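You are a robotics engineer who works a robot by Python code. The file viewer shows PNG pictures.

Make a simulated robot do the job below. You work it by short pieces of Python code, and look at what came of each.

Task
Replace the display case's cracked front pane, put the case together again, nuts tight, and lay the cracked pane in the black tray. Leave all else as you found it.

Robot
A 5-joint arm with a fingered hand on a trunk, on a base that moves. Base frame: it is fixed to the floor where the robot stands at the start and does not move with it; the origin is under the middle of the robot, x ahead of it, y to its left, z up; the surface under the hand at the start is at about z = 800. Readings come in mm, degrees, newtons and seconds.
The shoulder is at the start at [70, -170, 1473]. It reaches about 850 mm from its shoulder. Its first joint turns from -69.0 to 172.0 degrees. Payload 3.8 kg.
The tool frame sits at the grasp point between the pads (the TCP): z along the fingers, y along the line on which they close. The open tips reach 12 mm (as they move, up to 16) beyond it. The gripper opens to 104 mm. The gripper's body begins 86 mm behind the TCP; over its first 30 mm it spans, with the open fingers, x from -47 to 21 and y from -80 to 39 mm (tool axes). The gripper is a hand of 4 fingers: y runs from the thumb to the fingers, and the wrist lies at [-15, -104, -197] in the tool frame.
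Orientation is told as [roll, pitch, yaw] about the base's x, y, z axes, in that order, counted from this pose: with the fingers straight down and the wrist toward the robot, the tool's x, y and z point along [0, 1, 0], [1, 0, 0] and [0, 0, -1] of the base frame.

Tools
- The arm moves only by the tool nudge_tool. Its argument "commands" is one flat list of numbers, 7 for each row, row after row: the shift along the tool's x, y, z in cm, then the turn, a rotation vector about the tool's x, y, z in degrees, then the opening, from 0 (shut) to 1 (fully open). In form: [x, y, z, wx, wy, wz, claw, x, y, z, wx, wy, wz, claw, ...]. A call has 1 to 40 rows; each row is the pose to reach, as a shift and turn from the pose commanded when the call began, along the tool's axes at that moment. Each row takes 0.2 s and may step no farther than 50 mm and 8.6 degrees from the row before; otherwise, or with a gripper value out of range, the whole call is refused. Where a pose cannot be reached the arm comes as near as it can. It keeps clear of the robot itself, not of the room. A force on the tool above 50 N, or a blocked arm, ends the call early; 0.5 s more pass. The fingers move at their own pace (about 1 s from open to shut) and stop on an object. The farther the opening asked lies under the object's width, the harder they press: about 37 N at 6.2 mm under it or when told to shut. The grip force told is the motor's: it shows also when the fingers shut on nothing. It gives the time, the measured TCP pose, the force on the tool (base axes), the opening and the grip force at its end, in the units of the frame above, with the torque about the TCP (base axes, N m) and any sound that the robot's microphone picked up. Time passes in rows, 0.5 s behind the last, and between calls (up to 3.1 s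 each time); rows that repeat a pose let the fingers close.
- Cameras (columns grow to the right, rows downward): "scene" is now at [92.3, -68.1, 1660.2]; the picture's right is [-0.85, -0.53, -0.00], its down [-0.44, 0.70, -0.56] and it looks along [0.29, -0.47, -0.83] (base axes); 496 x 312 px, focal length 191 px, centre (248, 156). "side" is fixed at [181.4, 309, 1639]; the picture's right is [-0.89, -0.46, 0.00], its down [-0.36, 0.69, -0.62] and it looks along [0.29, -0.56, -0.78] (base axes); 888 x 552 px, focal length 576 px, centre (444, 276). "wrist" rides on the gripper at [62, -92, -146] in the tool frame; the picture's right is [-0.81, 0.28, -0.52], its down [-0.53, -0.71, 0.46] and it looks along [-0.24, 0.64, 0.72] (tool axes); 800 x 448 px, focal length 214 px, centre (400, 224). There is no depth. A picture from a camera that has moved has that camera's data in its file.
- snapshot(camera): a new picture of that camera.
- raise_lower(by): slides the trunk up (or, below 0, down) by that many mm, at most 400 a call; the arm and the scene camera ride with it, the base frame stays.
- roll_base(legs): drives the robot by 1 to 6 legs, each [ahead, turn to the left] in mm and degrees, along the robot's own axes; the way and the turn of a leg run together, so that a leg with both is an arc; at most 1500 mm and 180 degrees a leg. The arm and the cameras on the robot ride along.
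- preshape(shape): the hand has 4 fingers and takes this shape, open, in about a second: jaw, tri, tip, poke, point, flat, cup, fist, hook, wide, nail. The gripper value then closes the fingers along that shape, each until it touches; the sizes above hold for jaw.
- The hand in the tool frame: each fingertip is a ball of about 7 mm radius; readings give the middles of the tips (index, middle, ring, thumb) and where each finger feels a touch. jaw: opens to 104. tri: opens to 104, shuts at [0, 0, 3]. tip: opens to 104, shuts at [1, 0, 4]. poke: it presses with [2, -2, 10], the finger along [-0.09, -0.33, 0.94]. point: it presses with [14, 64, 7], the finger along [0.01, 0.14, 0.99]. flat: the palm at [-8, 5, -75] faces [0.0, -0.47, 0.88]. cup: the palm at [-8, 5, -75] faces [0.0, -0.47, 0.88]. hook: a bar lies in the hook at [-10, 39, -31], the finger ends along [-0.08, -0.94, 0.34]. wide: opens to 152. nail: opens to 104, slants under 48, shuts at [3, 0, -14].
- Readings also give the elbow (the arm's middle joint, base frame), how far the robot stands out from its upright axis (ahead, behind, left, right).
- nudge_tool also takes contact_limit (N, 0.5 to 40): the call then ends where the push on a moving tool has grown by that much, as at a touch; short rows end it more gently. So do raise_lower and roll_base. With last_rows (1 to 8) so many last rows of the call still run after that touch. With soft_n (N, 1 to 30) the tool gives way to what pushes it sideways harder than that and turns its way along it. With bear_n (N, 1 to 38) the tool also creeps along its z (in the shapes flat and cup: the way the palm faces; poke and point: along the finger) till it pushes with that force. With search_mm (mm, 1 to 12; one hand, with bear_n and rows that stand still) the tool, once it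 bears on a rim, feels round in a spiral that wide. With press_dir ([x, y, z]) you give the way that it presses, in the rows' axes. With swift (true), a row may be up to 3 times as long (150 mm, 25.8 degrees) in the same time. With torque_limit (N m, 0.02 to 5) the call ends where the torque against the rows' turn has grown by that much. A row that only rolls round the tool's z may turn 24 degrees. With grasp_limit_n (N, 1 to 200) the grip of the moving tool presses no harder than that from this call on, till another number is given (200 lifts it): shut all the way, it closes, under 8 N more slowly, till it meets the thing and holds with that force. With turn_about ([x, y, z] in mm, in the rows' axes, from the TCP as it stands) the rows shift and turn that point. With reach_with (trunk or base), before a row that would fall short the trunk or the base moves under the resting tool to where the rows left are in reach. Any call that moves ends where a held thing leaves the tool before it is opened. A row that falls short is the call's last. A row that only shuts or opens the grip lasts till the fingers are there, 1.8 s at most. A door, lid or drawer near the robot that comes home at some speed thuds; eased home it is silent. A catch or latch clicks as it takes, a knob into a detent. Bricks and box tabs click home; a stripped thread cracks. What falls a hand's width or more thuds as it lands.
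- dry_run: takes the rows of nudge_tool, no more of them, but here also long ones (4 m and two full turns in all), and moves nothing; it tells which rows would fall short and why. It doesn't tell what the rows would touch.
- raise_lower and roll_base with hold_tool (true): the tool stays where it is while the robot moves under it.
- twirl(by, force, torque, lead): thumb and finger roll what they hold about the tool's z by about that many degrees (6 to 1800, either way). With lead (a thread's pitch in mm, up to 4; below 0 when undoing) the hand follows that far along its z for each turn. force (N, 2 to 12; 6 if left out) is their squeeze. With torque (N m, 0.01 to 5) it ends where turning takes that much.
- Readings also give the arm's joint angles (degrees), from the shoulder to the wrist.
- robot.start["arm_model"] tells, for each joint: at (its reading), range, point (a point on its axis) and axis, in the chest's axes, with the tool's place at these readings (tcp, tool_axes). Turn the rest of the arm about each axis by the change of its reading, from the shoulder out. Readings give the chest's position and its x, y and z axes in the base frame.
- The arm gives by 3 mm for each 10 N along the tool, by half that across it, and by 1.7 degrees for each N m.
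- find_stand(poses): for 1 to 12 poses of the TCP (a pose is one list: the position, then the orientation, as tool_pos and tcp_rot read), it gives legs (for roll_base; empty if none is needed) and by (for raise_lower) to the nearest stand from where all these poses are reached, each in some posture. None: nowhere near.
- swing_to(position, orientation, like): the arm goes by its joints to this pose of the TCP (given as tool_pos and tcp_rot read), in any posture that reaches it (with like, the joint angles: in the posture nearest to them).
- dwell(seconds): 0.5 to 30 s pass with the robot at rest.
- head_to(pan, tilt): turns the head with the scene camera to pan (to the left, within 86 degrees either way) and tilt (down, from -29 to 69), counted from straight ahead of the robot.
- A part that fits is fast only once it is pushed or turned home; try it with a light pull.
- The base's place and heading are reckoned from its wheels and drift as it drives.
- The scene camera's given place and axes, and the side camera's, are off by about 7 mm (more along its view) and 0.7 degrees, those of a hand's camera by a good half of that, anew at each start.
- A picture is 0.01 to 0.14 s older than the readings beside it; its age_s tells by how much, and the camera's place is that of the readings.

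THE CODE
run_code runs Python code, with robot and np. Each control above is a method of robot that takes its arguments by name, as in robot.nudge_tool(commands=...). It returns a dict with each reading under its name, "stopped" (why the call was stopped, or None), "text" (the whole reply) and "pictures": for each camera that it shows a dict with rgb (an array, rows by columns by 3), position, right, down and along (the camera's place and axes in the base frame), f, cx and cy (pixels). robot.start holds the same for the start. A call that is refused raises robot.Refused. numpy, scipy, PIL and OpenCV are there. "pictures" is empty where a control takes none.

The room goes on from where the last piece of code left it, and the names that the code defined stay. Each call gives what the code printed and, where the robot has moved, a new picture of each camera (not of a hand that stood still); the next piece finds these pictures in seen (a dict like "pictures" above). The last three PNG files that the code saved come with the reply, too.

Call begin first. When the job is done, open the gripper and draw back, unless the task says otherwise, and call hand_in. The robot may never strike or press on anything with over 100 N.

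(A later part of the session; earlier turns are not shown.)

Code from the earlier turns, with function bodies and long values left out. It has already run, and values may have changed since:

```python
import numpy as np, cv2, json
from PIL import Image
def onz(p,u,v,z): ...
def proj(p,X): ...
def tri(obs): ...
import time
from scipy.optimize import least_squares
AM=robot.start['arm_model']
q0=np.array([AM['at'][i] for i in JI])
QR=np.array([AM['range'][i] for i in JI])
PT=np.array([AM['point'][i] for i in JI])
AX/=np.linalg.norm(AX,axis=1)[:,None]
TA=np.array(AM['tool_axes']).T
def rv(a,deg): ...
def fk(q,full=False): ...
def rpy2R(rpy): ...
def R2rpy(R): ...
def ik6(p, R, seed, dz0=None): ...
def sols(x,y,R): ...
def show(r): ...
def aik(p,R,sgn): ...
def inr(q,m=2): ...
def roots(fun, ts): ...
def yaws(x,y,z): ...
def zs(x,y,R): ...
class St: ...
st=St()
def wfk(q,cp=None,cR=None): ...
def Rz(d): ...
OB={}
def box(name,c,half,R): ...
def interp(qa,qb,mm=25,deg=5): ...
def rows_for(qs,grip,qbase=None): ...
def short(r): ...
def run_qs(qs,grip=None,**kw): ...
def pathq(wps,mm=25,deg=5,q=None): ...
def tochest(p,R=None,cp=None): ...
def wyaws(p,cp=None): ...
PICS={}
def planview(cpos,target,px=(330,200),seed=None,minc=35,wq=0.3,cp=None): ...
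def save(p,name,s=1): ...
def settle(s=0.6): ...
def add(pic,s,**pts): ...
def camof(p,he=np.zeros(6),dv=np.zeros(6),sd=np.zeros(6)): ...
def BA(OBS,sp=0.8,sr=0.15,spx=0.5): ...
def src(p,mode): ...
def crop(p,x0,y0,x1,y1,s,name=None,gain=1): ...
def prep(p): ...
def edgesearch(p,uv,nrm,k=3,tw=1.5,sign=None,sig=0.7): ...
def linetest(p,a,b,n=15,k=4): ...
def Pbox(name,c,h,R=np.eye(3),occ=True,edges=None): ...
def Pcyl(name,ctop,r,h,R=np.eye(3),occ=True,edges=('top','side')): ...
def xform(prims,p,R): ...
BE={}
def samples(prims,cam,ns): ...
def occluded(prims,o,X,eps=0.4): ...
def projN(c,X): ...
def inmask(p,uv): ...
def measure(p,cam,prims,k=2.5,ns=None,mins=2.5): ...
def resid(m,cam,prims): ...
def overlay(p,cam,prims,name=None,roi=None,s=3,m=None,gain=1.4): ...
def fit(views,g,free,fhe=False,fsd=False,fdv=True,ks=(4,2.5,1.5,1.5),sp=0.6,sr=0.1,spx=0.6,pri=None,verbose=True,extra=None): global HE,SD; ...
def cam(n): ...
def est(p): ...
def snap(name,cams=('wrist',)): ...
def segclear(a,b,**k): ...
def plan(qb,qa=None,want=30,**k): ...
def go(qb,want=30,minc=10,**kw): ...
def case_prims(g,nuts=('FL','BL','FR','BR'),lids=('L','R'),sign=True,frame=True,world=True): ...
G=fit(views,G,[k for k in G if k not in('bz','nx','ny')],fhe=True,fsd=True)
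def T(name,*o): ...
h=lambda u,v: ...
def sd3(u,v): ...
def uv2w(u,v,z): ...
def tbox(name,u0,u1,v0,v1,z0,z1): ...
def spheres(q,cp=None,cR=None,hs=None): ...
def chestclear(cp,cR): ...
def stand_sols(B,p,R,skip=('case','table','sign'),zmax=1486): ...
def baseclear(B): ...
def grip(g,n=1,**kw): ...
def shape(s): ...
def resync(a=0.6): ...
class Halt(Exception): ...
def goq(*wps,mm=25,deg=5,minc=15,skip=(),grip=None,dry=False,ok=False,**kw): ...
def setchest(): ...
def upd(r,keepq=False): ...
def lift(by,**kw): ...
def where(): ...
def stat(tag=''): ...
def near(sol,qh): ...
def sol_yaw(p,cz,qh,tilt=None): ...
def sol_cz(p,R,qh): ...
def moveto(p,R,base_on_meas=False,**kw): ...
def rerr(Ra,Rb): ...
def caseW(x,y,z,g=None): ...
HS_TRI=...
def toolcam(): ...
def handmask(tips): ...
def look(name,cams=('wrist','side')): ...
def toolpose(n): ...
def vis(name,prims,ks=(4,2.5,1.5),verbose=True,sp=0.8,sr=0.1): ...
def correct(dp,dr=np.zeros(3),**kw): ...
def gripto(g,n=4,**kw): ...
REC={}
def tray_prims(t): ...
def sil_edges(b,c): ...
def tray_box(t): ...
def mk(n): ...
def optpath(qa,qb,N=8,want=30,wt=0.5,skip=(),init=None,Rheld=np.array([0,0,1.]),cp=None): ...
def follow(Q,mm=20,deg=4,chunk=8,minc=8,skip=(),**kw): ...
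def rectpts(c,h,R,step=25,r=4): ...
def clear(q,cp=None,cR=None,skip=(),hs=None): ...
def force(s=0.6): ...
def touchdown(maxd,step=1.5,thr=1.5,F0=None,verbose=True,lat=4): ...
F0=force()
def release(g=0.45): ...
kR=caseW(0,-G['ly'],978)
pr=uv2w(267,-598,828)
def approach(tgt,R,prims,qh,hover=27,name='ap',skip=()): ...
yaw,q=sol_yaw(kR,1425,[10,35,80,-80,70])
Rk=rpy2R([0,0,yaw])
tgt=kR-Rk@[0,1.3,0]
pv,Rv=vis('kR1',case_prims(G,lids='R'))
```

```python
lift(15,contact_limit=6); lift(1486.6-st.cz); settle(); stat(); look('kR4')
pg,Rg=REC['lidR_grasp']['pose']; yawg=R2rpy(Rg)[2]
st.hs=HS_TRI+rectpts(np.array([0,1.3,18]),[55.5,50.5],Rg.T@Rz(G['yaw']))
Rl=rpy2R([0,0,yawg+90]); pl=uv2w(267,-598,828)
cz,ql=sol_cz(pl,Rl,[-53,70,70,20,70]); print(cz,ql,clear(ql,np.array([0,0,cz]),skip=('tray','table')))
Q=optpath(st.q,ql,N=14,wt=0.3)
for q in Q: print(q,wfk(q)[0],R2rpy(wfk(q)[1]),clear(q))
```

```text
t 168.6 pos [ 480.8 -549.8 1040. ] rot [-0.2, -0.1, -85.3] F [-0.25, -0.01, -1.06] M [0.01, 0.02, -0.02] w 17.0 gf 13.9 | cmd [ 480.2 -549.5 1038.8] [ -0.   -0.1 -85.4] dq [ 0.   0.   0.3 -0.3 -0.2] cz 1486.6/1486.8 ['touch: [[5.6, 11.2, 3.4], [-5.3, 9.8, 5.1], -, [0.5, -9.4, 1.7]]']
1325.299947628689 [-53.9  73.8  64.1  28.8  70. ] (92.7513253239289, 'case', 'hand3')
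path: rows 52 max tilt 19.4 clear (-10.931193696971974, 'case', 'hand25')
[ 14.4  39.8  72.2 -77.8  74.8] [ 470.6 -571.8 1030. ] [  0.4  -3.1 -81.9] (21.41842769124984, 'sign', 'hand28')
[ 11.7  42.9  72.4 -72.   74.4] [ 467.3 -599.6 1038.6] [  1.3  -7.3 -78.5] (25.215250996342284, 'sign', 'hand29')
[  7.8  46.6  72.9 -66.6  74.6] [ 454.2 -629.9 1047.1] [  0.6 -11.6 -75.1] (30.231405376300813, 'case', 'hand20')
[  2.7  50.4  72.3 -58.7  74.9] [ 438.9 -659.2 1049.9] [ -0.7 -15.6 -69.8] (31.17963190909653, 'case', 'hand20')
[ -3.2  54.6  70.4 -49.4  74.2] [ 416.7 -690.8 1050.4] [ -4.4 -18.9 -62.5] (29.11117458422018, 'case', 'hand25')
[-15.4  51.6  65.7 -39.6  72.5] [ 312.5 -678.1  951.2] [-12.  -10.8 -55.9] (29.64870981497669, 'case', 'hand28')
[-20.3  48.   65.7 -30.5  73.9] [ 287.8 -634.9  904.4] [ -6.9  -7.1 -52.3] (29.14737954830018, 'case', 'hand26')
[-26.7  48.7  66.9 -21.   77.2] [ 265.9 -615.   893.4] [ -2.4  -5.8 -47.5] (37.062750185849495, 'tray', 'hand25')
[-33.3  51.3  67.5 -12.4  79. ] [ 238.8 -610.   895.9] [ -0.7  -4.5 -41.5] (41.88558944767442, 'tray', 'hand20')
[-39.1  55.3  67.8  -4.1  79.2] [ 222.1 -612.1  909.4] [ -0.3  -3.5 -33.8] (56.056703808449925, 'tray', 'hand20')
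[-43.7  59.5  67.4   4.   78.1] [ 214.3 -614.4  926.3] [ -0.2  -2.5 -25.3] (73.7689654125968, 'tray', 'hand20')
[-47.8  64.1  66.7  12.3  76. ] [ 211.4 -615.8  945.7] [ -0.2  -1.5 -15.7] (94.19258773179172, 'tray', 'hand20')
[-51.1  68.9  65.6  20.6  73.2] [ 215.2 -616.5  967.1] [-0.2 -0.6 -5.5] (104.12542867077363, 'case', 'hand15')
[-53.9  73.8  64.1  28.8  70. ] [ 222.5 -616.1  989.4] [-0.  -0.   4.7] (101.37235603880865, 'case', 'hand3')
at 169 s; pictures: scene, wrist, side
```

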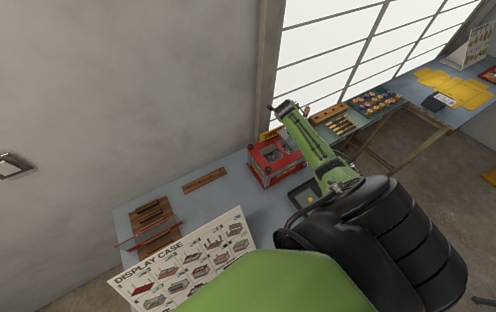

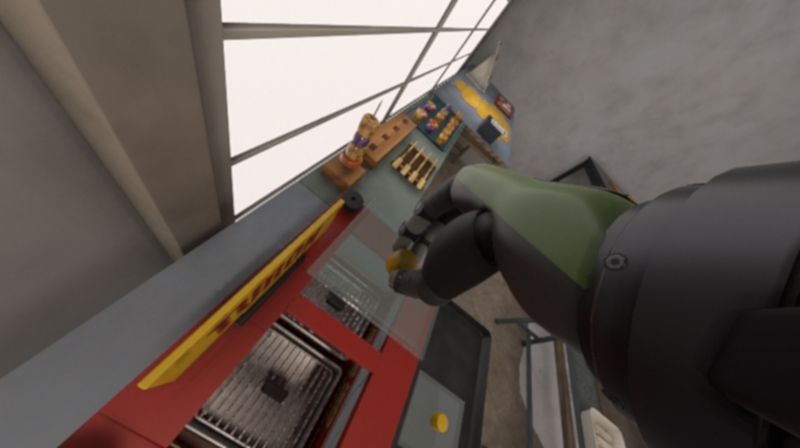

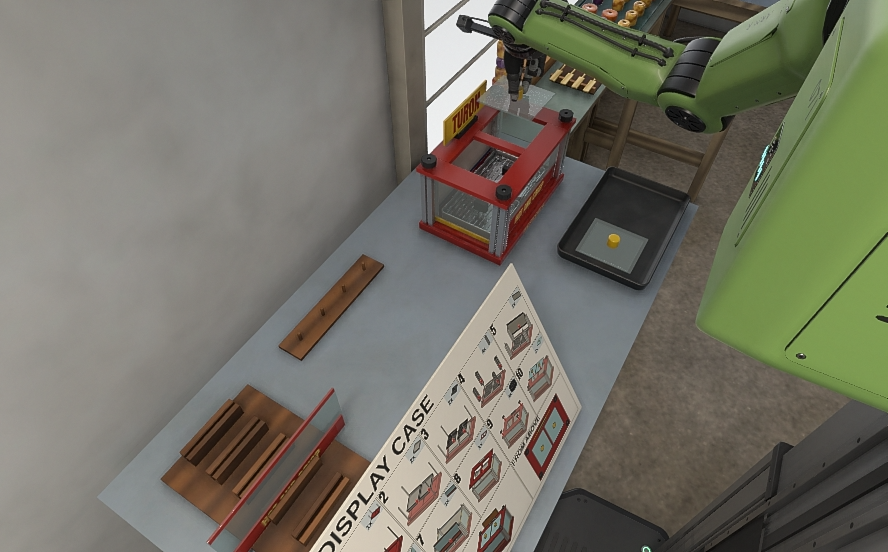

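```python
def optpath(qa,qb,N=10,want=30,wt=0.5,skip=(),via=(),Rheld=np.array([0,0,1.]),cp=None,show=False):
    qa=np.array(qa,float);qb=np.array(qb,float)
    ca=clear(qa,cp,skip=skip)[0];cb=clear(qb,cp,skip=skip)[0]
    ts=np.linspace(0,1,N+1); need=np.minimum(want,np.minimum(ca+ts*N*6,cb+(1-ts)*N*6))
    K=np.array([qa,*via,qb],float); s_=np.r_[0,np.cumsum(np.linalg.norm(np.diff(K,axis=0),axis=1))+1e-6*np.arange(1,len(K))]; s_/=s_[-1]
    x0=np.array([[np.interp(t,s_,K[:,j]) for j in range(5)] for t in ts[1:-1]])
    def f(x):
        Q=np.vstack([qa,x.reshape(-1,5),qb]); res=[np.diff(Q,axis=0).ravel()*0.15,np.diff(Q,2,axis=0).ravel()*0.3]; Pp=[]
        for i in range(N+1):
            p,R=fk(Q[i]); Pp.append(p)
            if 0<i<N: res.append(np.r_[(R@Rheld)[:2]*57.3*wt,max(0,need[i]-clear(Q[i],cp,skip=skip)[0])*1.0])
            if i<N: res.append([max(0,(need[i]+need[i+1])/2-clear((Q[i]+Q[i+1])/2,cp,skip=skip)[0])])
        res.append(np.diff(Pp,axis=0).ravel()*0.04)
        return np.concatenate(res)
    lo=np.tile(QR[:,0]+[4,19,4,3,4],N-1);hi=np.tile(QR[:,1]-[4,4,4,3,4],N-1)
    s=least_squares(f,np.clip(x0.ravel(),lo+.01,hi-.01),bounds=(lo,hi),max_nfev=25,x_scale=5.)
    Q=list(s.x.reshape(-1,5))+[qb]; qs=pathq(Q,15,3,qa)
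    tl=max(np.degrees(np.arccos(np.clip(-(fk(q)[1]@Rheld)[2],-1,1))) for q in qs)
    c=min(clear(q,cp,skip=skip) for q in qs)
    print('path: rows',len(qs),'max tilt %.1f'%tl,'clear %.1f'%c[0],c[1:],'ends %.1f %.1f'%(ca,cb))
    if show:
        for q in Q: print('  ',q,wfk(q,cp)[0],R2rpy(wfk(q,cp)[1]),'%.0f %s %s'%clear(q,cp,skip=skip))
    return Q
VIA_FRONT=[[3,35,100,-88,68],[-12.7,37.9,114.8,-88.3,76.7],[-28.2,43.3,117.9,-80.3,87.3],[-49.2,60.3,109.5,-56.7,109.5]]
t=time.time(); Q=optpath(st.q,ql,N=14,wt=0.3,via=VIA_FRONT,show=True); print(time.time()-t)
```

```text
path: rows 46 max tilt 4.8 clear 20.5 ('sign', 'hand27') ends 13.0 101.4
   [  8.7  38.2  85.1 -87.7  79.5] [ 450.4 -519.4 1033.3] [  0.1  -1.5 -83.4] 27 case hand20
   [ -0.6  39.3  97.1 -90.2  83.5] [ 417.3 -490.6 1033.4] [  0.6  -2.8 -80.7] 26 case hand22
   [ -9.9  41.6 107.7 -90.8  87.6] [ 382.9 -467.  1037.2] [  1.2  -4.  -77.1] 30 case hand24
   [-19.5  44.8 115.6 -89.   91.4] [ 346.6 -450.1 1036.6] [  1.   -4.7 -72.7] 30 case hand25
   [-28.8  48.3 119.5 -84.2  94.4] [ 309.8 -441.6 1025.3] [ -0.4  -4.  -67.7] 30 case hand15
   [-36.   51.3 118.9 -75.6  95.7] [ 286.1 -441.8 1007. ] [ -1.   -2.6 -61.9] 36 case hand15
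   [-40.6  54.6 115.3 -64.3  95.4] [ 278.2 -451.4  990. ] [ -0.6  -1.5 -54.8] 40 case hand15
   [-43.9  58.1 109.7 -51.7  93.6] [ 274.9 -468.7  974.9] [ -0.3  -0.8 -46.8] 41 case hand15
   [-46.3  61.4 103.  -38.5  90.9] [ 272.4 -490.9  963.6] [ -0.2  -0.4 -38.3] 42 case hand15
   [-48.2  64.5  95.8 -25.   87.4] [ 268.5 -515.5  957.3] [ -0.2  -0.  -29.5] 45 case hand15
   [-49.8  67.3  88.1 -11.4  83.5] [ 262.  -541.2  956.6] [ -0.1   0.2 -20.6] 54 case hand15
   [-51.2  69.7  80.3   2.1  79.2] [ 252.1 -567.   961.5] [ -0.    0.3 -11.9] 67 case hand15
   [-52.6  71.8  72.2  15.6  74.6] [ 238.7 -592.2  972.4] [-0.   0.2 -3.5] 83 case hand3
   [-53.9  73.8  64.1  28.8  70. ] [ 222.5 -616.1  989.4] [-0.  -0.   4.7] 101 case hand3
43.81341242790222
at 169 s; pictures: none, as the robot has not moved
```

```python
_cache={}
def _rod(a,d):
    c,s=np.cos(d*np.pi/180),np.sin(d*np.pi/180); K=_cache[a]; return _I+s*K[0]+(1-c)*K[1]
_I=np.eye(3)
for i in range(5):
    a=AX[i]; K=np.array([[0,-a[2],a[1]],[a[2],0,-a[0]],[-a[1],a[0],0]]); _cache[i]=(K,K@K)
_TCP=np.array(AM['tcp'])
def fk(q,full=False):
    R=_I;t=np.zeros(3);pts=[]
    for i in range(5):
        pi=R@PT[i]+t; pts.append(pi); R=R@_rod(i,q[i]-q0[i]); t=pi-R@PT[i]
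    p=R@_TCP+t
    return (p,R@TA,pts) if full else (p,R@TA)
_t9=np.linspace(0,1,9)[:,None]
def clear(q,cp=None,cR=None,skip=(),hs=None):
    cp=st.cp if cp is None else cp; cR=st.cR if cR is None else cR; hs=hs or st.hs
    key=(id(hs),len(hs),tuple(skip),tuple((k,id(v)) for k,v in OB.items()))
    if _cache.get('key')!=key:
        ks=[k for k in OB if k not in skip]
        _cache.update(key=key,hsref=hs,obref=list(OB.values()),hc=np.array([c for c,_ in hs],float),rr=np.r_[[r_ for _,r_ in hs],54,54,[44]*7,[62]*9],ks=ks,C=np.array([OB[k][0] for k in ks])[:,None],H=np.array([OB[k][1] for k in ks])[:,None],R=np.array([OB[k][2] for k in ks]))
    c=_cache; p,R,pts=fk(q,True); n0=len(hs); n=n0+9
    Cc=np.vstack([p+c['hc']@R.T,pts[2]*(1-_t9)+pts[3]*_t9,pts[1]*(1-_t9)+pts[2]*_t9]); rr=c['rr']; best=(1e9,'','')
    if 'self' not in skip:
        d=np.abs(Cc[:n]-[-30,0,-120])-[165,125,220]; dd=np.sqrt((np.maximum(d,0)**2).sum(1))+np.minimum(d.max(1),0)-rr[:n]; dd[n0:n0+4]+=60
        best=(float(dd.min()),'self',str(dd.argmin()))
    d=np.abs((cp+Cc@cR.T-c['C'])@c['R'])-c['H']; dd=np.sqrt((np.maximum(d,0)**2).sum(2))+np.minimum(d.max(2),0)-rr
    k,i=np.unravel_index(dd.argmin(),dd.shape)
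    if dd[k,i]<best[0]: best=(float(dd[k,i]),c['ks'][k],f'hand{i}' if i<n0 else 'fore' if i<n else 'upper')
    return best
print(fk(q0)[0],clear(st.q))
REC['lidR_path']=[st.q.copy()]+Q
follow(Q); settle(); stat()
lift(cz+25-st.cz); settle(); stat(); p=look('rp')
F0=force(); lift(-17,contact_limit=3); d,F=touchdown(16,1.5,1.5,F0); stat(); look('rp2')
```

```text
[ 348.1 -486.2 -460.1] (12.977841994686521, 'sign', 'hand25')
 t 179.3 pos [ 221.6 -617.   989.4] rot [0.1, -0.1, 4.8] F [0.04, -0.13, -1.2] M [-0.01, 0.02, 0.0] w 15.8 gf 14.1 | cmd [ 222.7 -616.1  989.7] [ 0.  -0.1  4.8] dq [ 0.1 -0.  -0.1  0.1  0. ] cz 1486.6/1486.7 ['touch: [[5.7, 10.3, 4.4], [-7.5, 10.7, 3.8], -, [0.1, -9.1, 2.8]]']
 t 182.0 pos [ 223.3 -616.6  854.7] rot [0.1, -0.2, 4.8] F [0.23, 0.16, -1.07] M [-0.03, 0.04, 0.01] w 16.8 gf 14.1 | cmd [ 222.7 -616.1  853.4] [ 0.  -0.1  4.8] dq [ 0.1 -0.1 -0.1  0.1  0. ] cz 1350.3/1351.3 ['touch: [[6.9, 10.6, 2.9], [-6.0, 10.3, 5.3], -, [-0.1, -9.3, 2.1]]']
touchdown [(1.5, np.float64(834.4), [-0.4, -0.4, -0.6]), (3.0, np.float64(833.5), [-0.7, 0.4, -0.1]), (4.5, np.float64(832.0), [-0.2, 0.0, 0.1]), (6.0, np.float64(831.2), [-0.1, -0.1, -0.1]), (7.5, np.float64(829.0), [-0.3, -0.1, -0.2]), (9.0, np.float64(827.9), [0.0, -0.1, 0.1]), (10.5, np.float64(825.8), [-0.7, 0.1, 3.0])]
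 t 192.7 pos [ 223.3 -616.7  825.8] rot [0.1, -0.2, 4.8] F [-0.45, 0.1, 2.2] M [-0.02, -0.01, -0.03] w 14.8 gf 13.9 | cmd [ 222.7 -616.1  826.7] [ 0.  -0.1  4.8] dq [ 0.1  0.1 -0.1  0.1  0.1] cz 1323.6/1323.4 ['touch: [[5.0, 10.7, 5.0], [-6.2, 9.9, 5.5], -, [1.1, -9.6, 2.6]]']
at 193 s; pictures: scene, wrist, side
```

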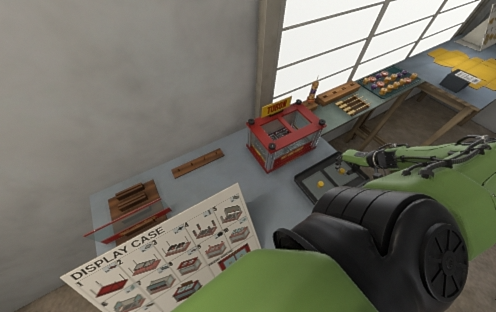

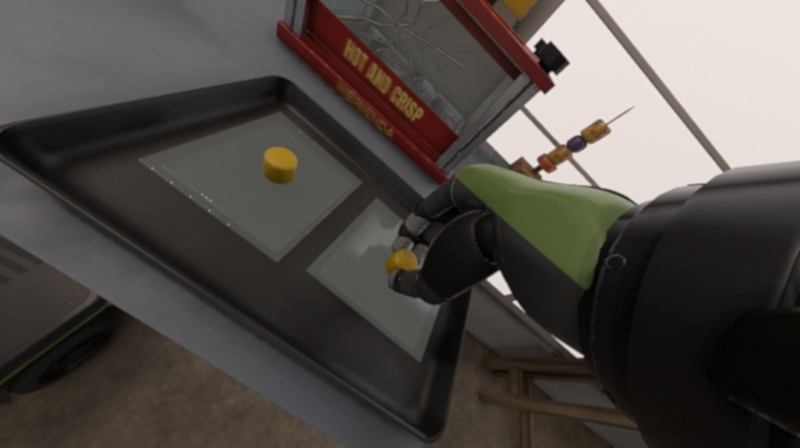

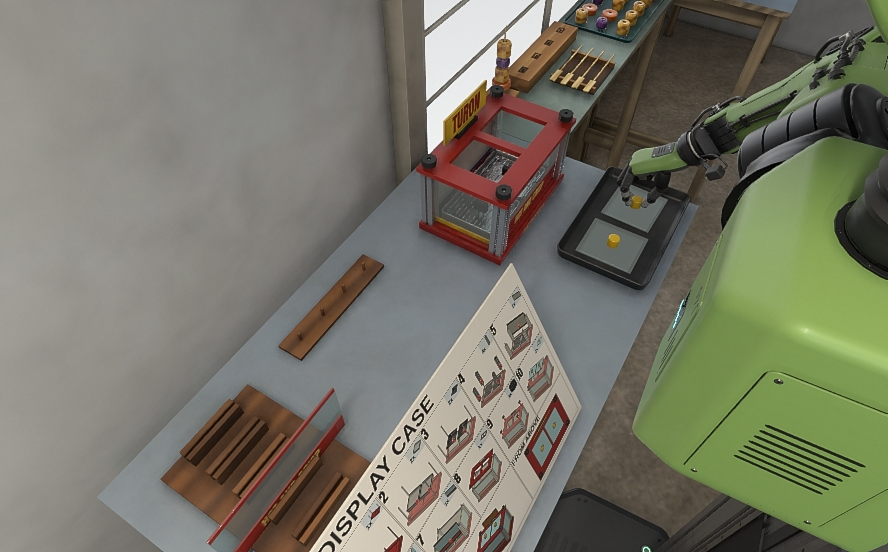

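```python
REC['lidR_park']=dict(q=st.q.copy(),cz=st.cz,pose=where())
release(); stat(); look('rp3'); st.hs=HS_TRI
lift(25); look('rp3b'); lift(1486.6-st.cz); settle(); resync(0.5); stat(); look('rp4')
overlay(PICS['rp3_wrist'],cam('rp3_wrist'),case_prims(G,lids=''),'a.png',(470,10,600,120),9,gain=2)
overlay(PICS['rp4_wrist'],cam('rp4_wrist'),case_prims(G,lids=''),'b.png',(150,0,560,300),3)
```

```text
t 195.3 pos [ 223.5 -617.2  824.6] rot [0.1, -0.1, 4.8] F [0.03, -0.16, -0.04] M [-0.01, -0.02, 0.01] w 45.8 gf 0.0 | cmd [ 222.7 -616.1  826.7] [ 0.  -0.1  4.8] dq [-0.  -0.  -0.1  0.1  0. ] cz 1323.6/1322.2 []
 t 199.1 pos [ 223.5 -618.5  988.1] rot [0.2, -0.1, 4.8] F [-0.35, -0.07, -0.08] M [0.02, 0.01, -0.02] w 45.8 gf 0.0 | cmd [ 222.5 -616.3  989.8] [ 0.1 -0.1  4.8] dq [-0.  -0.  -0.1  0.1  0.1] cz 1486.6/1484.4 []
at 199 s; pictures: scene, wrist, side, a.png, b.png
```

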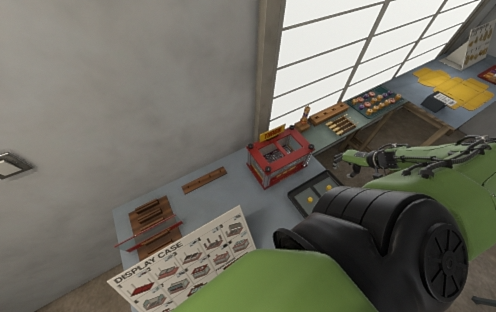

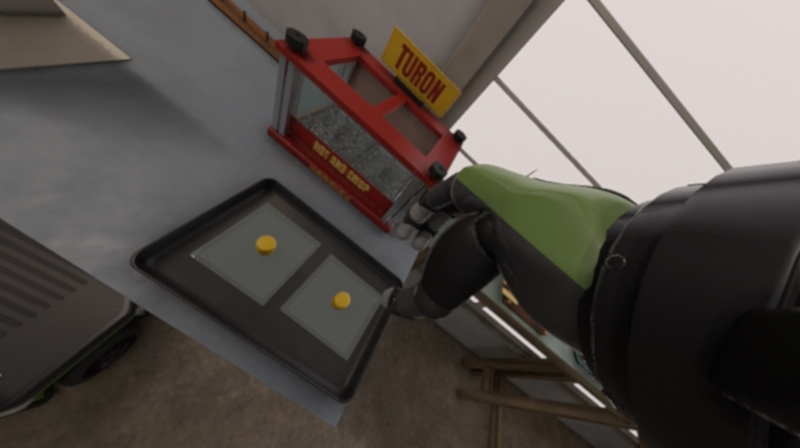

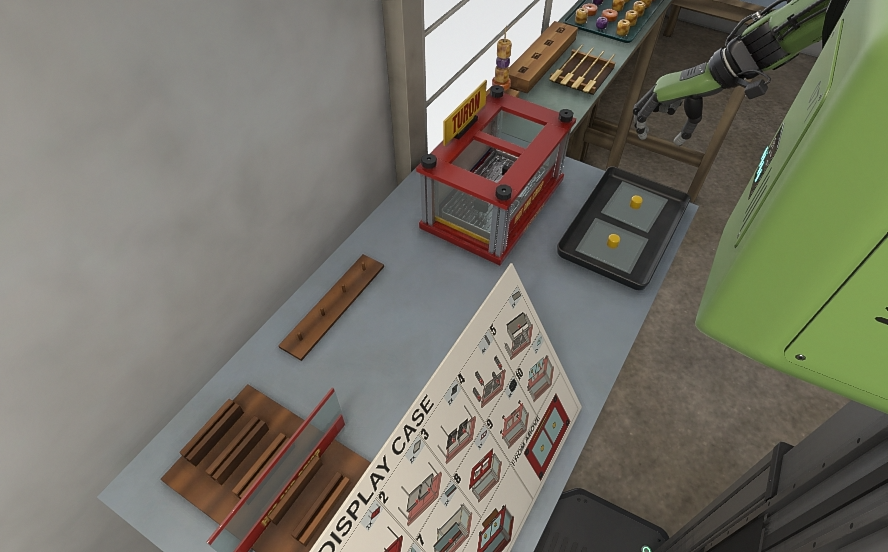

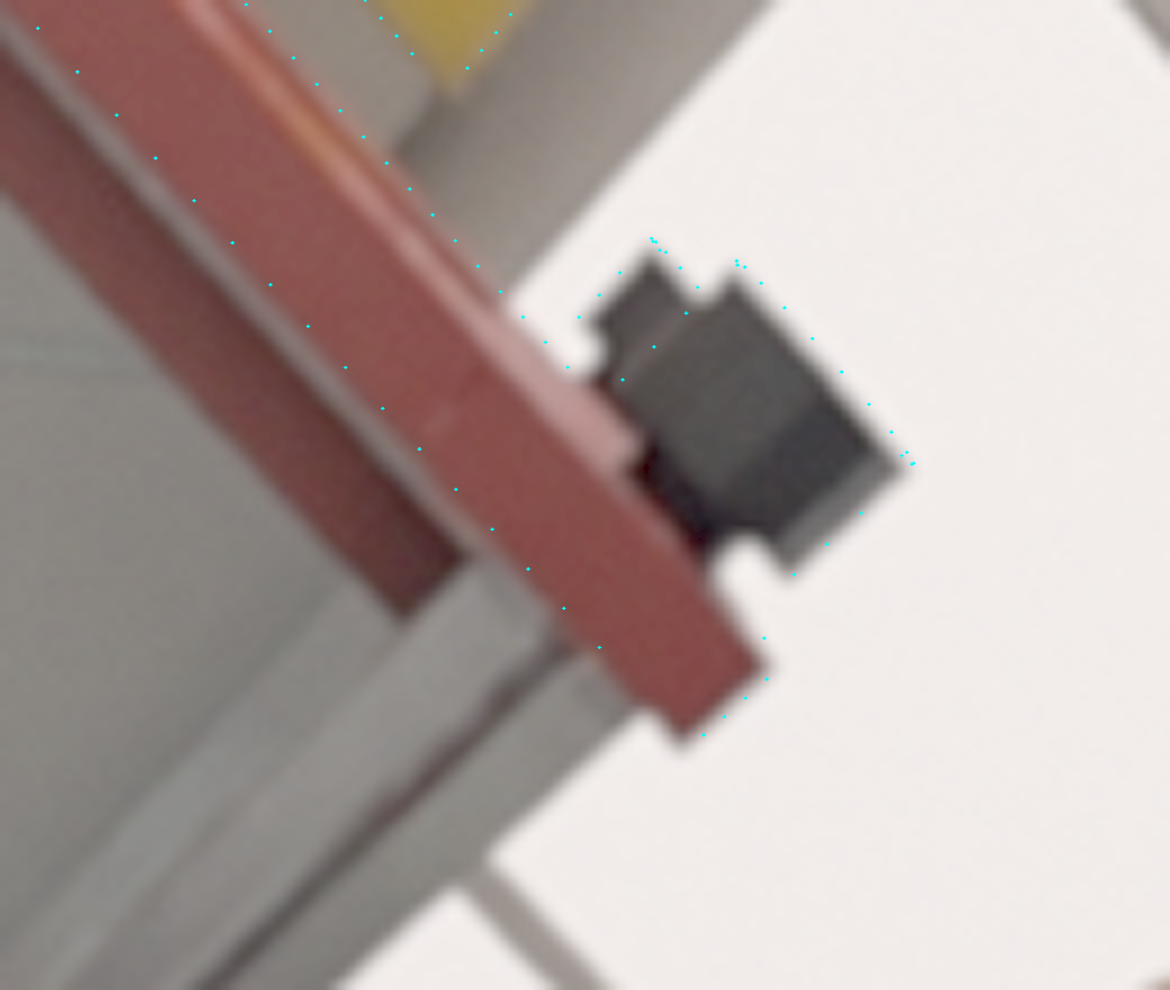

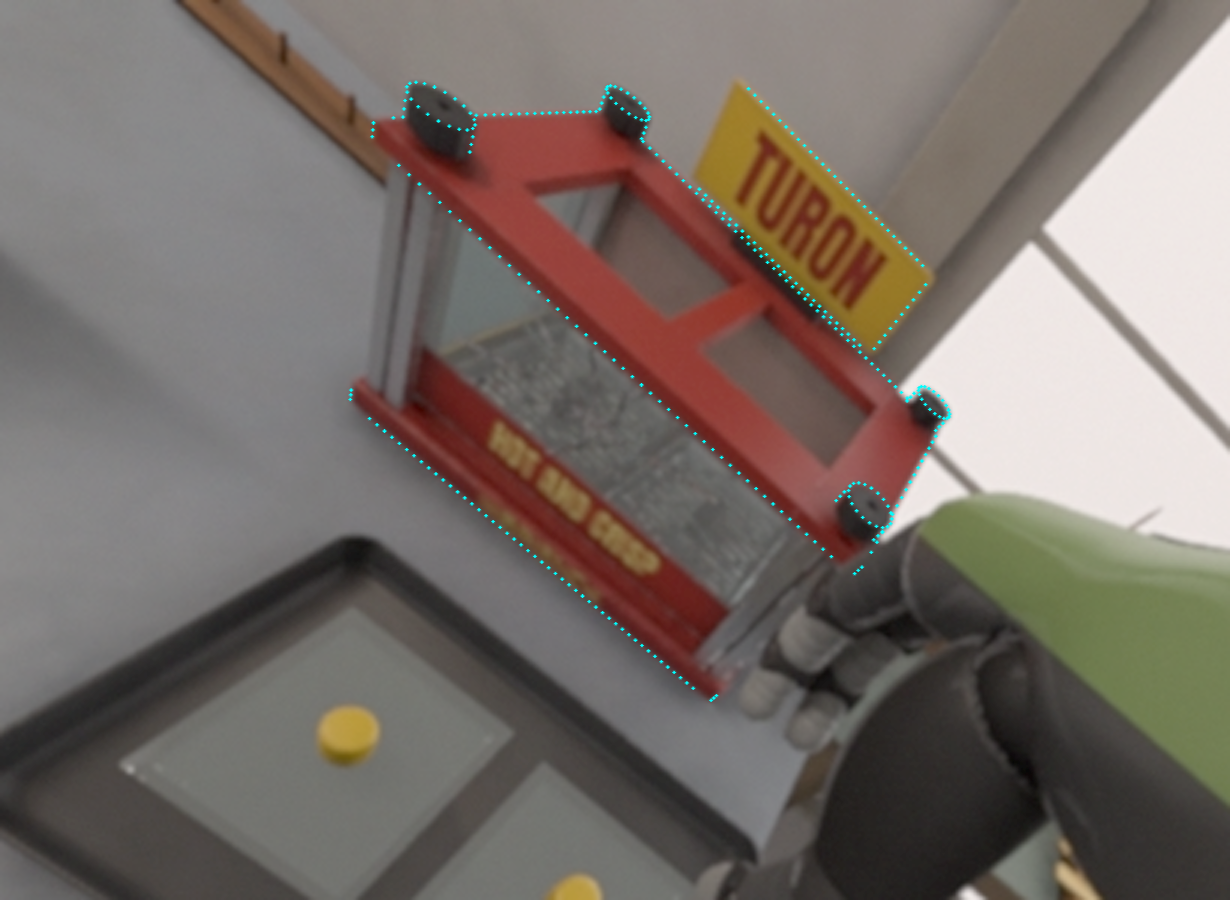

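```python
G.update(ox=50,oy0=9,oy1=99,sth=2.)
def frame_prims(g,sign=True,opens='LR'):
    o=[Pbox('frame',[0,0,g['zt']-g['ft']/2],[g['hx'],g['hy'],g['ft']/2],edges='sil')]
    for n in opens:
        s_=1 if n=='L' else -1
        o.append(Pbox('open'+n,[0,s_*(g['oy0']+g['oy1'])/2,g['zt']],[g['ox'],(g['oy1']-g['oy0'])/2,.01],occ=False,edges='near'))
    if sign: o.append(Pbox('sign',[g['sx'],0,(g['st']+g['sb'])/2],[g['sth'],g['shy'],(g['st']-g['sb'])/2],edges='sil'))
    return o
def case_prims(g,nuts=('FL','BL','FR','BR'),lids='',sign=True,frame=True,world=True):
    zc=(g['bz']+g['zt']-g['ft'])/2; hc=(g['zt']-g['ft']-g['bz'])/2
    o=[Pbox('base',[0,0,(g['bz']+g['z0'])/2],[g['bhx'],g['bhy'],(g['bz']-g['z0'])/2],edges=('FD','LD','RD','BD')),
       Pbox('core',[0,0,zc],[g['hx']-30,g['hy']-30,hc],edges=())]
    for a in(-1,1):
        for b in(-1,1): o.append(Pbox('post',[a*g['nx'],b*g['ny'],zc],[13,13,hc],edges=()))
    if frame: o+=frame_prims(g,sign,[n for n in 'LR' if n not in lids])
    for n in nuts: o.append(Pcyl('n'+n,[g['nx']*(1 if n[0]=='B' else -1),g['ny']*(1 if n[1]=='L' else -1),g['nz']],g['nr'],12))
    for n in lids:
        s_=1 if n=='L' else -1
        o.append(Pbox('lid'+n,[0,s_*g['ly'],g['lz']-1.5],[g['lx'],g['lhy'],1.5],occ=False,edges='sil'))
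        o.append(Pcyl('k'+n,[0,s_*g['ly'],g['kz']],g['kr'],g['kz']-g['lz']))
    return xform(o,np.array([g['cx'],g['cy'],0]),Rz(g['yaw'])) if world else o
def edgeset(a,cam):
    if a['edges'] is None: return tuple(BE)
    if not isinstance(a['edges'],str): return a['edges']
    o=a['R'].T@(cam['position']-a['c']); out=[]
    for e,(ax,i,si,j,sj) in BE.items():
        f1,f2=o[i]*si>a['h'][i],o[j]*sj>a['h'][j]
        if a['edges']=='sil' and f1!=f2: out.append(e)
        if a['edges']=='vis' and (f1 or f2): out.append(e)
        if a['edges']=='near' and e[1]=='T' and f1: out.append(e)
    return tuple(out)
_samples0=samples
def samples(prims,cam,ns):
    pr=[]
    for a in prims:
        if a['t']=='box':
            k=('E',a['name'])
            if k not in ns or not isinstance(ns[k],tuple): ns[k]=edgeset(a,cam)
            a=dict(a); a['edges']=ns[k] if isinstance(a['edges'],str) else edgeset(a,cam)
        pr.append(a)
    return _samples0(pr,cam,ns)
def overlay(p,cam,prims,name=None,roi=None,s=3,gain=1.4,col=(0,255,255),im=None):
    H,Wd=p['rgb'].shape[:2]; x0,y0,x1,y1=roi or (0,0,Wd,H)
    im=np.ascontiguousarray(crop(p,x0,y0,x1,y1,s,None,gain)) if im is None else im
    ns={}; samples(prims,cam,ns); ns={k:(v if isinstance(v,tuple) else max(v*2,3)) for k,v in ns.items()}
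    X,T_,L=samples(prims,cam,ns); uv,a=projN(cam,X); vis_=(a>20)&~occluded(prims,cam['position'],X)
    for u,v in uv[vis_]:
        if x0<u<x1 and y0<v<y1: cv2.circle(im,(int(((u-x0)*s-.5)*16),int(((v-y0)*s-.5)*16)),18,col,-1,cv2.LINE_AA,4)
    if name: Image.fromarray(im).save(name)
    return im
both=lambda g:case_prims(g,lids='LR'); onlyR=lambda g:case_prims(g,lids='R')
CAL={n:both for n in ['s0_wrist','v0_wrist','v1_wrist','v2_wrist','v3_wrist','v4_wrist','v5_wrist','v6_wrist','v7_wrist','v9_wrist','v3_side','kL_wrist','kL1_wrist']}
CAL.update({n:onlyR for n in ['lp4_wrist','lp_wrist','lp3_wrist','kR_wrist','kR1_wrist']})
CAL.update({n:case_prims for n in ['rp3_wrist','rp3b_wrist','rp4_wrist','rp4_side']})
t=time.time(); G=fit(CAL,G,[k for k in G if k not in('bz','nx','ny')],fhe=True,fsd=True,ks=(3,2,1.5)); print(time.time()-t)
overlay(PICS['rp4_side'],cam('rp4_side'),case_prims(G),'a.png',(400,70,600,280),5)
overlay(PICS['kR1_wrist'],cam('kR1_wrist'),onlyR(G),'b.png',(20,120,520,448),3)
```

```text
cx=485.67(0.30) cy=-496.71(0.28) yaw=-4.21(0.06) z0=804.06(0.76) hx=91.53(0.06) hy=141.36(0.05) zt=961.88(0.70) ft=9.94(0.12) bhx=90.56(0.17) bhy=140.90(0.13) nr=13.34(0.03) nz=977.54(0.69) lx=54.96(0.04) ly=54.33(0.03) lhy=50.04(0.04) lz=965.30(0.70) kr=10.69(0.04) kz=982.47(0.70) sx=74.67(0.08) shy=74.75(0.08) st=1026.13(0.70) sb=971.96(0.71) ox=50.28(0.19) oy0=8.97(0.39) oy1=99.47(0.12) sth=1.84(0.04)
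HE [2.83, -1.55, 3.25, 0.42, 0.22, -0.38] [0.34, 0.31, 0.7, 0.04, 0.04, 0.05]
SD [-4.52, 4.2, 3.91, -0.13, -0.3, -0.47] [1.63, 0.82, 1.41, 0.06, 0.08, 0.07]
   s0_wrist 203 / 208 med 0.27 [0.04, 0.34, -0.48, 0.06, -0.1, 0.05]
   v0_wrist 376 / 388 med 0.20 [0.11, -0.49, -0.62, -0.02, 0.02, -0.02]
   v1_wrist 403 / 420 med 0.22 [-0.03, 0.38, -0.07, -0.03, -0.04, -0.01]
   v2_wrist 338 / 375 med 0.38 [-0.42, -0.16, -0.6, -0.0, -0.19, -0.05]
   v3_wrist 373 / 392 med 0.25 [0.24, -0.3, 0.2, 0.03, 0.02, -0.08]
   v4_wrist 345 / 367 med 0.31 [-0.34, 0.19, 0.93, -0.09, 0.07, -0.07]
   v5_wrist 390 / 413 med 0.25 [-0.5, 0.27, 0.1, 0.04, 0.1, -0.01]
   v6_wrist 38 / 40 med 0.18 [0.14, 0.2, -0.28, 0.03, 0.0, 0.02]
   v7_wrist 30 / 32 med 0.08 [-0.02, -0.24, 0.51, -0.05, -0.01, -0.01]
   v9_wrist 153 / 178 med 0.44 [-0.19, 0.03, -0.22, 0.0, 0.04, 0.03]
   v3_side 307 / 322 med 0.22 
   kL_wrist 223 / 246 med 0.25 [0.38, -0.63, -0.06, -0.0, -0.03, 0.12]
   kL1_wrist 234 / 241 med 0.28 [0.07, -0.05, 0.34, -0.04, -0.01, 0.12]
   lp4_wrist 233 / 271 med 0.24 [0.41, -0.61, -0.7, 0.0, -0.1, -0.05]
   lp_wrist 41 / 48 med 0.21 [0.33, 0.27, -0.13, 0.06, 0.04, -0.0]
   lp3_wrist 25 / 27 med 0.21 [-0.45, 0.03, -0.7, 0.08, 0.05, -0.06]
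   kR_wrist 187 / 198 med 0.24 [0.1, 0.68, 0.21, 0.05, -0.08, -0.03]
   kR1_wrist 171 / 181 med 0.24 [0.14, -0.2, 0.47, 0.05, 0.02, -0.05]
   rp3_wrist 76 / 96 med 0.30 [0.02, 0.36, 0.76, 0.0, -0.01, 0.07]
   rp3b_wrist 127 / 132 med 0.36 [0.29, -0.34, -0.15, 0.01, 0.02, -0.0]
   rp4_wrist 245 / 257 med 0.30 [-0.26, 0.22, 0.45, -0.08, -0.06, 0.07]
   rp4_side 222 / 238 med 0.19 
12.548786163330078
at 199 s; pictures: a.png, b.png
```

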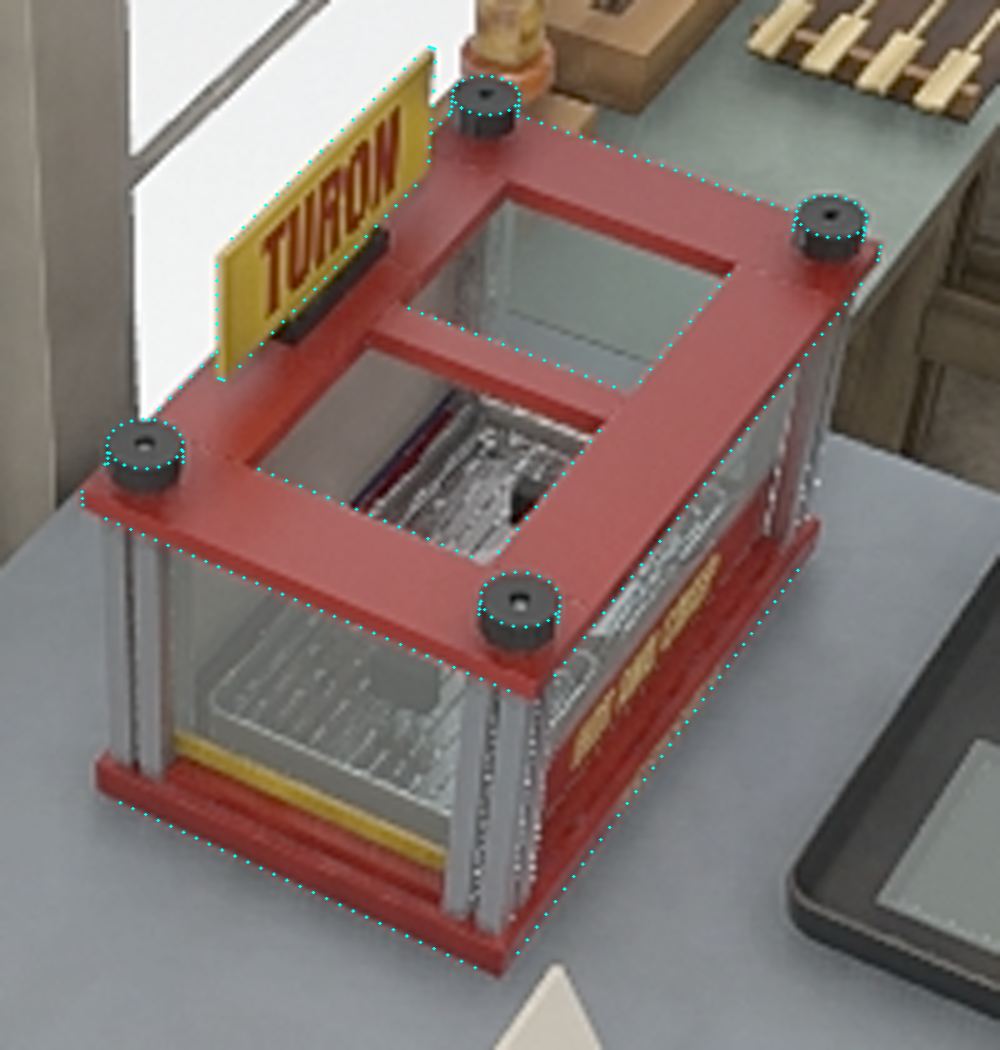

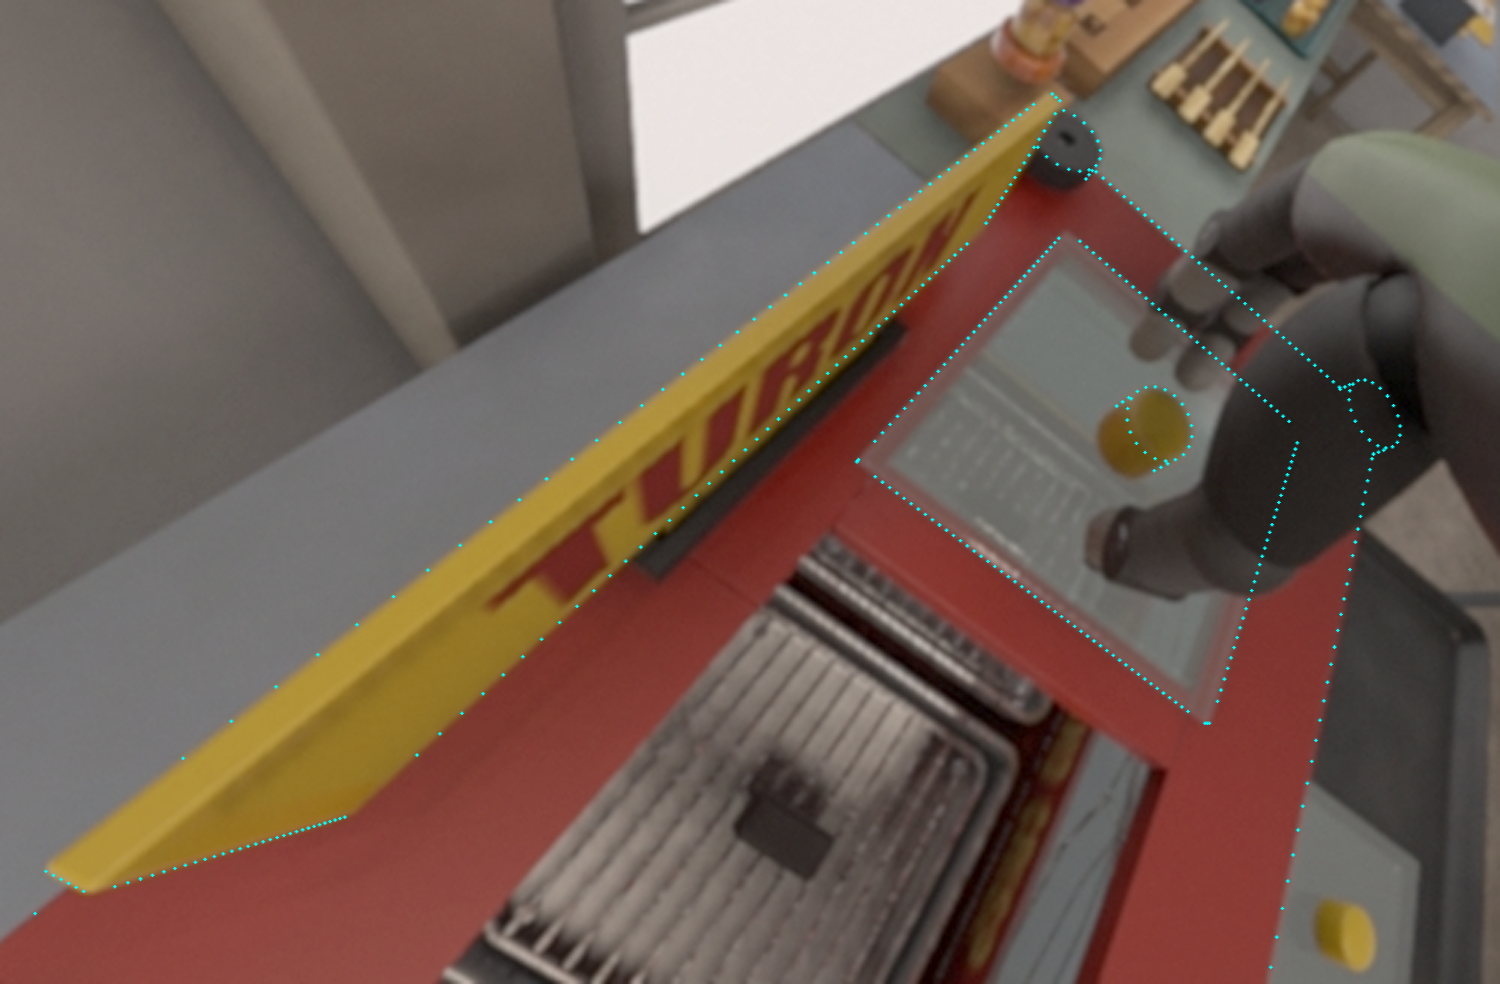

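```python
tbox('case',429,613,-602,-318,803,978)
tbox('lids',205,330,-660,-415,803,835)
HS_TIP=[((0,30,4),8),((0,-31,3),9),((-11,36,-45),26),((0,-45,-45),16),((-12,-10,-85),42),((-15,-50,-125),42),((-15,-71,-153),38),((-15,-104,-197),42),((62,-92,-146),25)]
st.hs=HS_TIP
shape('tip'); gripto(0.45,5); settle()
def nutW(n,z): return caseW(G['nx']*(1 if n[0]=='B' else -1),G['ny']*(1 if n[1]=='L' else -1),z)
def approach(tgt,R,prims,qh,hover=27,name='ap',via=(),N=8,tol=0.7):
    cz,q=sol_cz(tgt,R,qh); print('cz %.1f'%cz,q,clear(q,np.array([st.B[0],st.B[1],cz]),skip=('case','table','tray','lids')))
    follow(optpath(st.q,q,via=via,N=N,wt=0.2)); 
    lift(cz+hover-st.cz); settle()
    for i in range(3):
        pv,Rv=vis(name,prims); e=(tgt-pv); print('err',e,rerr(R,Rv))
        if np.hypot(e[0],e[1])<tol or i==2: break
        correct(e*[1,1,0]*(1 if i==0 else .7)); settle()
    return pv,Rv
for n in ('FL','BL','FR','BR'):
    for cz_ in (1380,1420,1450):
        try:
            y_,q_=sol_yaw(nutW(n,976),cz_,[10,30,80,-70,50]); print(n,cz_,round(y_),q_,clear(q_,np.array([0,0,cz_]),skip=('case',)))
        except Halt: print(n,cz_,None)
tgt=nutW('FL',976); yaw,q=sol_yaw(tgt,1450,[-10,30,110,-80,55]); Rk=rpy2R([0,0,yaw])
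pv,Rv=approach(tgt,Rk,case_prims(G),q,hover=22,name='nFL',via=[[-49.2,60.3,109.5,-56.7,109.5],[-28.2,43.3,117.9,-80.3,87.3]],N=10)
lift(tgt[2]-pv[2],contact_limit=4); settle(); stat()
pv,Rv=vis('nFL1',case_prims(G)); print(pv-tgt,rerr(Rv,Rk),st.r['fingertips'])
overlay(PICS['nFL1_wrist'],cam('nFL1_wrist'),case_prims(G),'a.png',(320,190,480,350),6,gain=1.8)
```

```text
FL 1380 -55 [ -3.5  32.5 119.8 -96.7  62.9] (106.87235489942074, 'sign', 'hand2')
FL 1420 -49 [ -7.3  31.4 115.  -85.4  59.2] (103.41679266674356, 'sign', 'hand2')
FL 1450 -44 [ -9.1  30.3 110.5 -77.1  55.8] (101.11192693959076, 'sign', 'hand2')
BL 1380 -42 [ 20.6  23.9  89.8 -81.8  39.1] (0.23331453412910008, 'sign', 'hand2')
BL 1420 -39 [ 18.6  22.9  84.6 -73.9  37.7] (1.8094802125664877, 'sign', 'hand2')
BL 1450 -37 [ 17.8  22.   79.8 -67.7  36.3] (3.0394900062266075, 'sign', 'hand2')
FR 1380 -149 [  36.4   42.7   45.3 -107.9  114.9] (87.83656336674642, 'sign', 'hand8')
FR 1420 -138 [ 30.7  41.3  47.1 -99.6 109.5] (81.72914554044375, 'sign', 'hand8')
FR 1450 -128 [ 25.8  40.4  49.2 -92.  104.1] (80.93643925028364, 'sign', 'hand8')
BR 1380 -74 [ 41.1  39.2  41.1 -64.8  52.2] (-1.965885592344872, 'sign', 'hand3')
BR 1420 -70 [ 42.5  37.7  31.1 -53.8  48.5] (1.4604527708085584, 'sign', 'hand3')
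BR 1450 None
cz 1450.0 [ -9.1  30.3 110.5 -77.1  55.8] (101.11192720300751, 'sign', 'hand2')
path: rows 35 max tilt 4.6 clear 22.7 ('case', 'hand0') ends 111.1 22.7

   nFL_wrist 145 / 149 med 0.15 [-0.2, 0.51, -0.29, -0.05, -0.02, -0.04]
err [ -0.6   0.4 -21.7] [ 0.1  0.  -0.2]

   nFL_wrist 149 / 154 med 0.14 [0.07, 0.45, 0.24, -0.03, -0.03, -0.06]
err [  0.2   0.2 -21.3] [ 0.1  0.  -0.2]
 t 216.9 pos [ 420.4 -367.4  975.9] rot [-0.1, 0.0, -44.1] F [0.0, -0.12, 0.57] M [-0.02, 0.0, 0.0] w 47.0 gf 0.1 | cmd [ 419.5 -366.6  975.6] [ -0.   -0.  -44.3] dq [-0.   0.1  0.   0.2 -0.1] cz 1449.3/1449.4 []

   nFL1_wrist 159 / 168 med 0.20 [-0.79, -0.51, 0.23, -0.07, -0.0, -0.03]
[-0.3 -0.4  0.2] [-0.2 -0.   0.2] [[0.0, 30.5, 4.5], [-8.8, -3.8, -47.0], [-25.2, -6.7, -55.6], [0.2, -31.8, 3.2]]
at 217 s; pictures: scene, wrist, side, a.png
```

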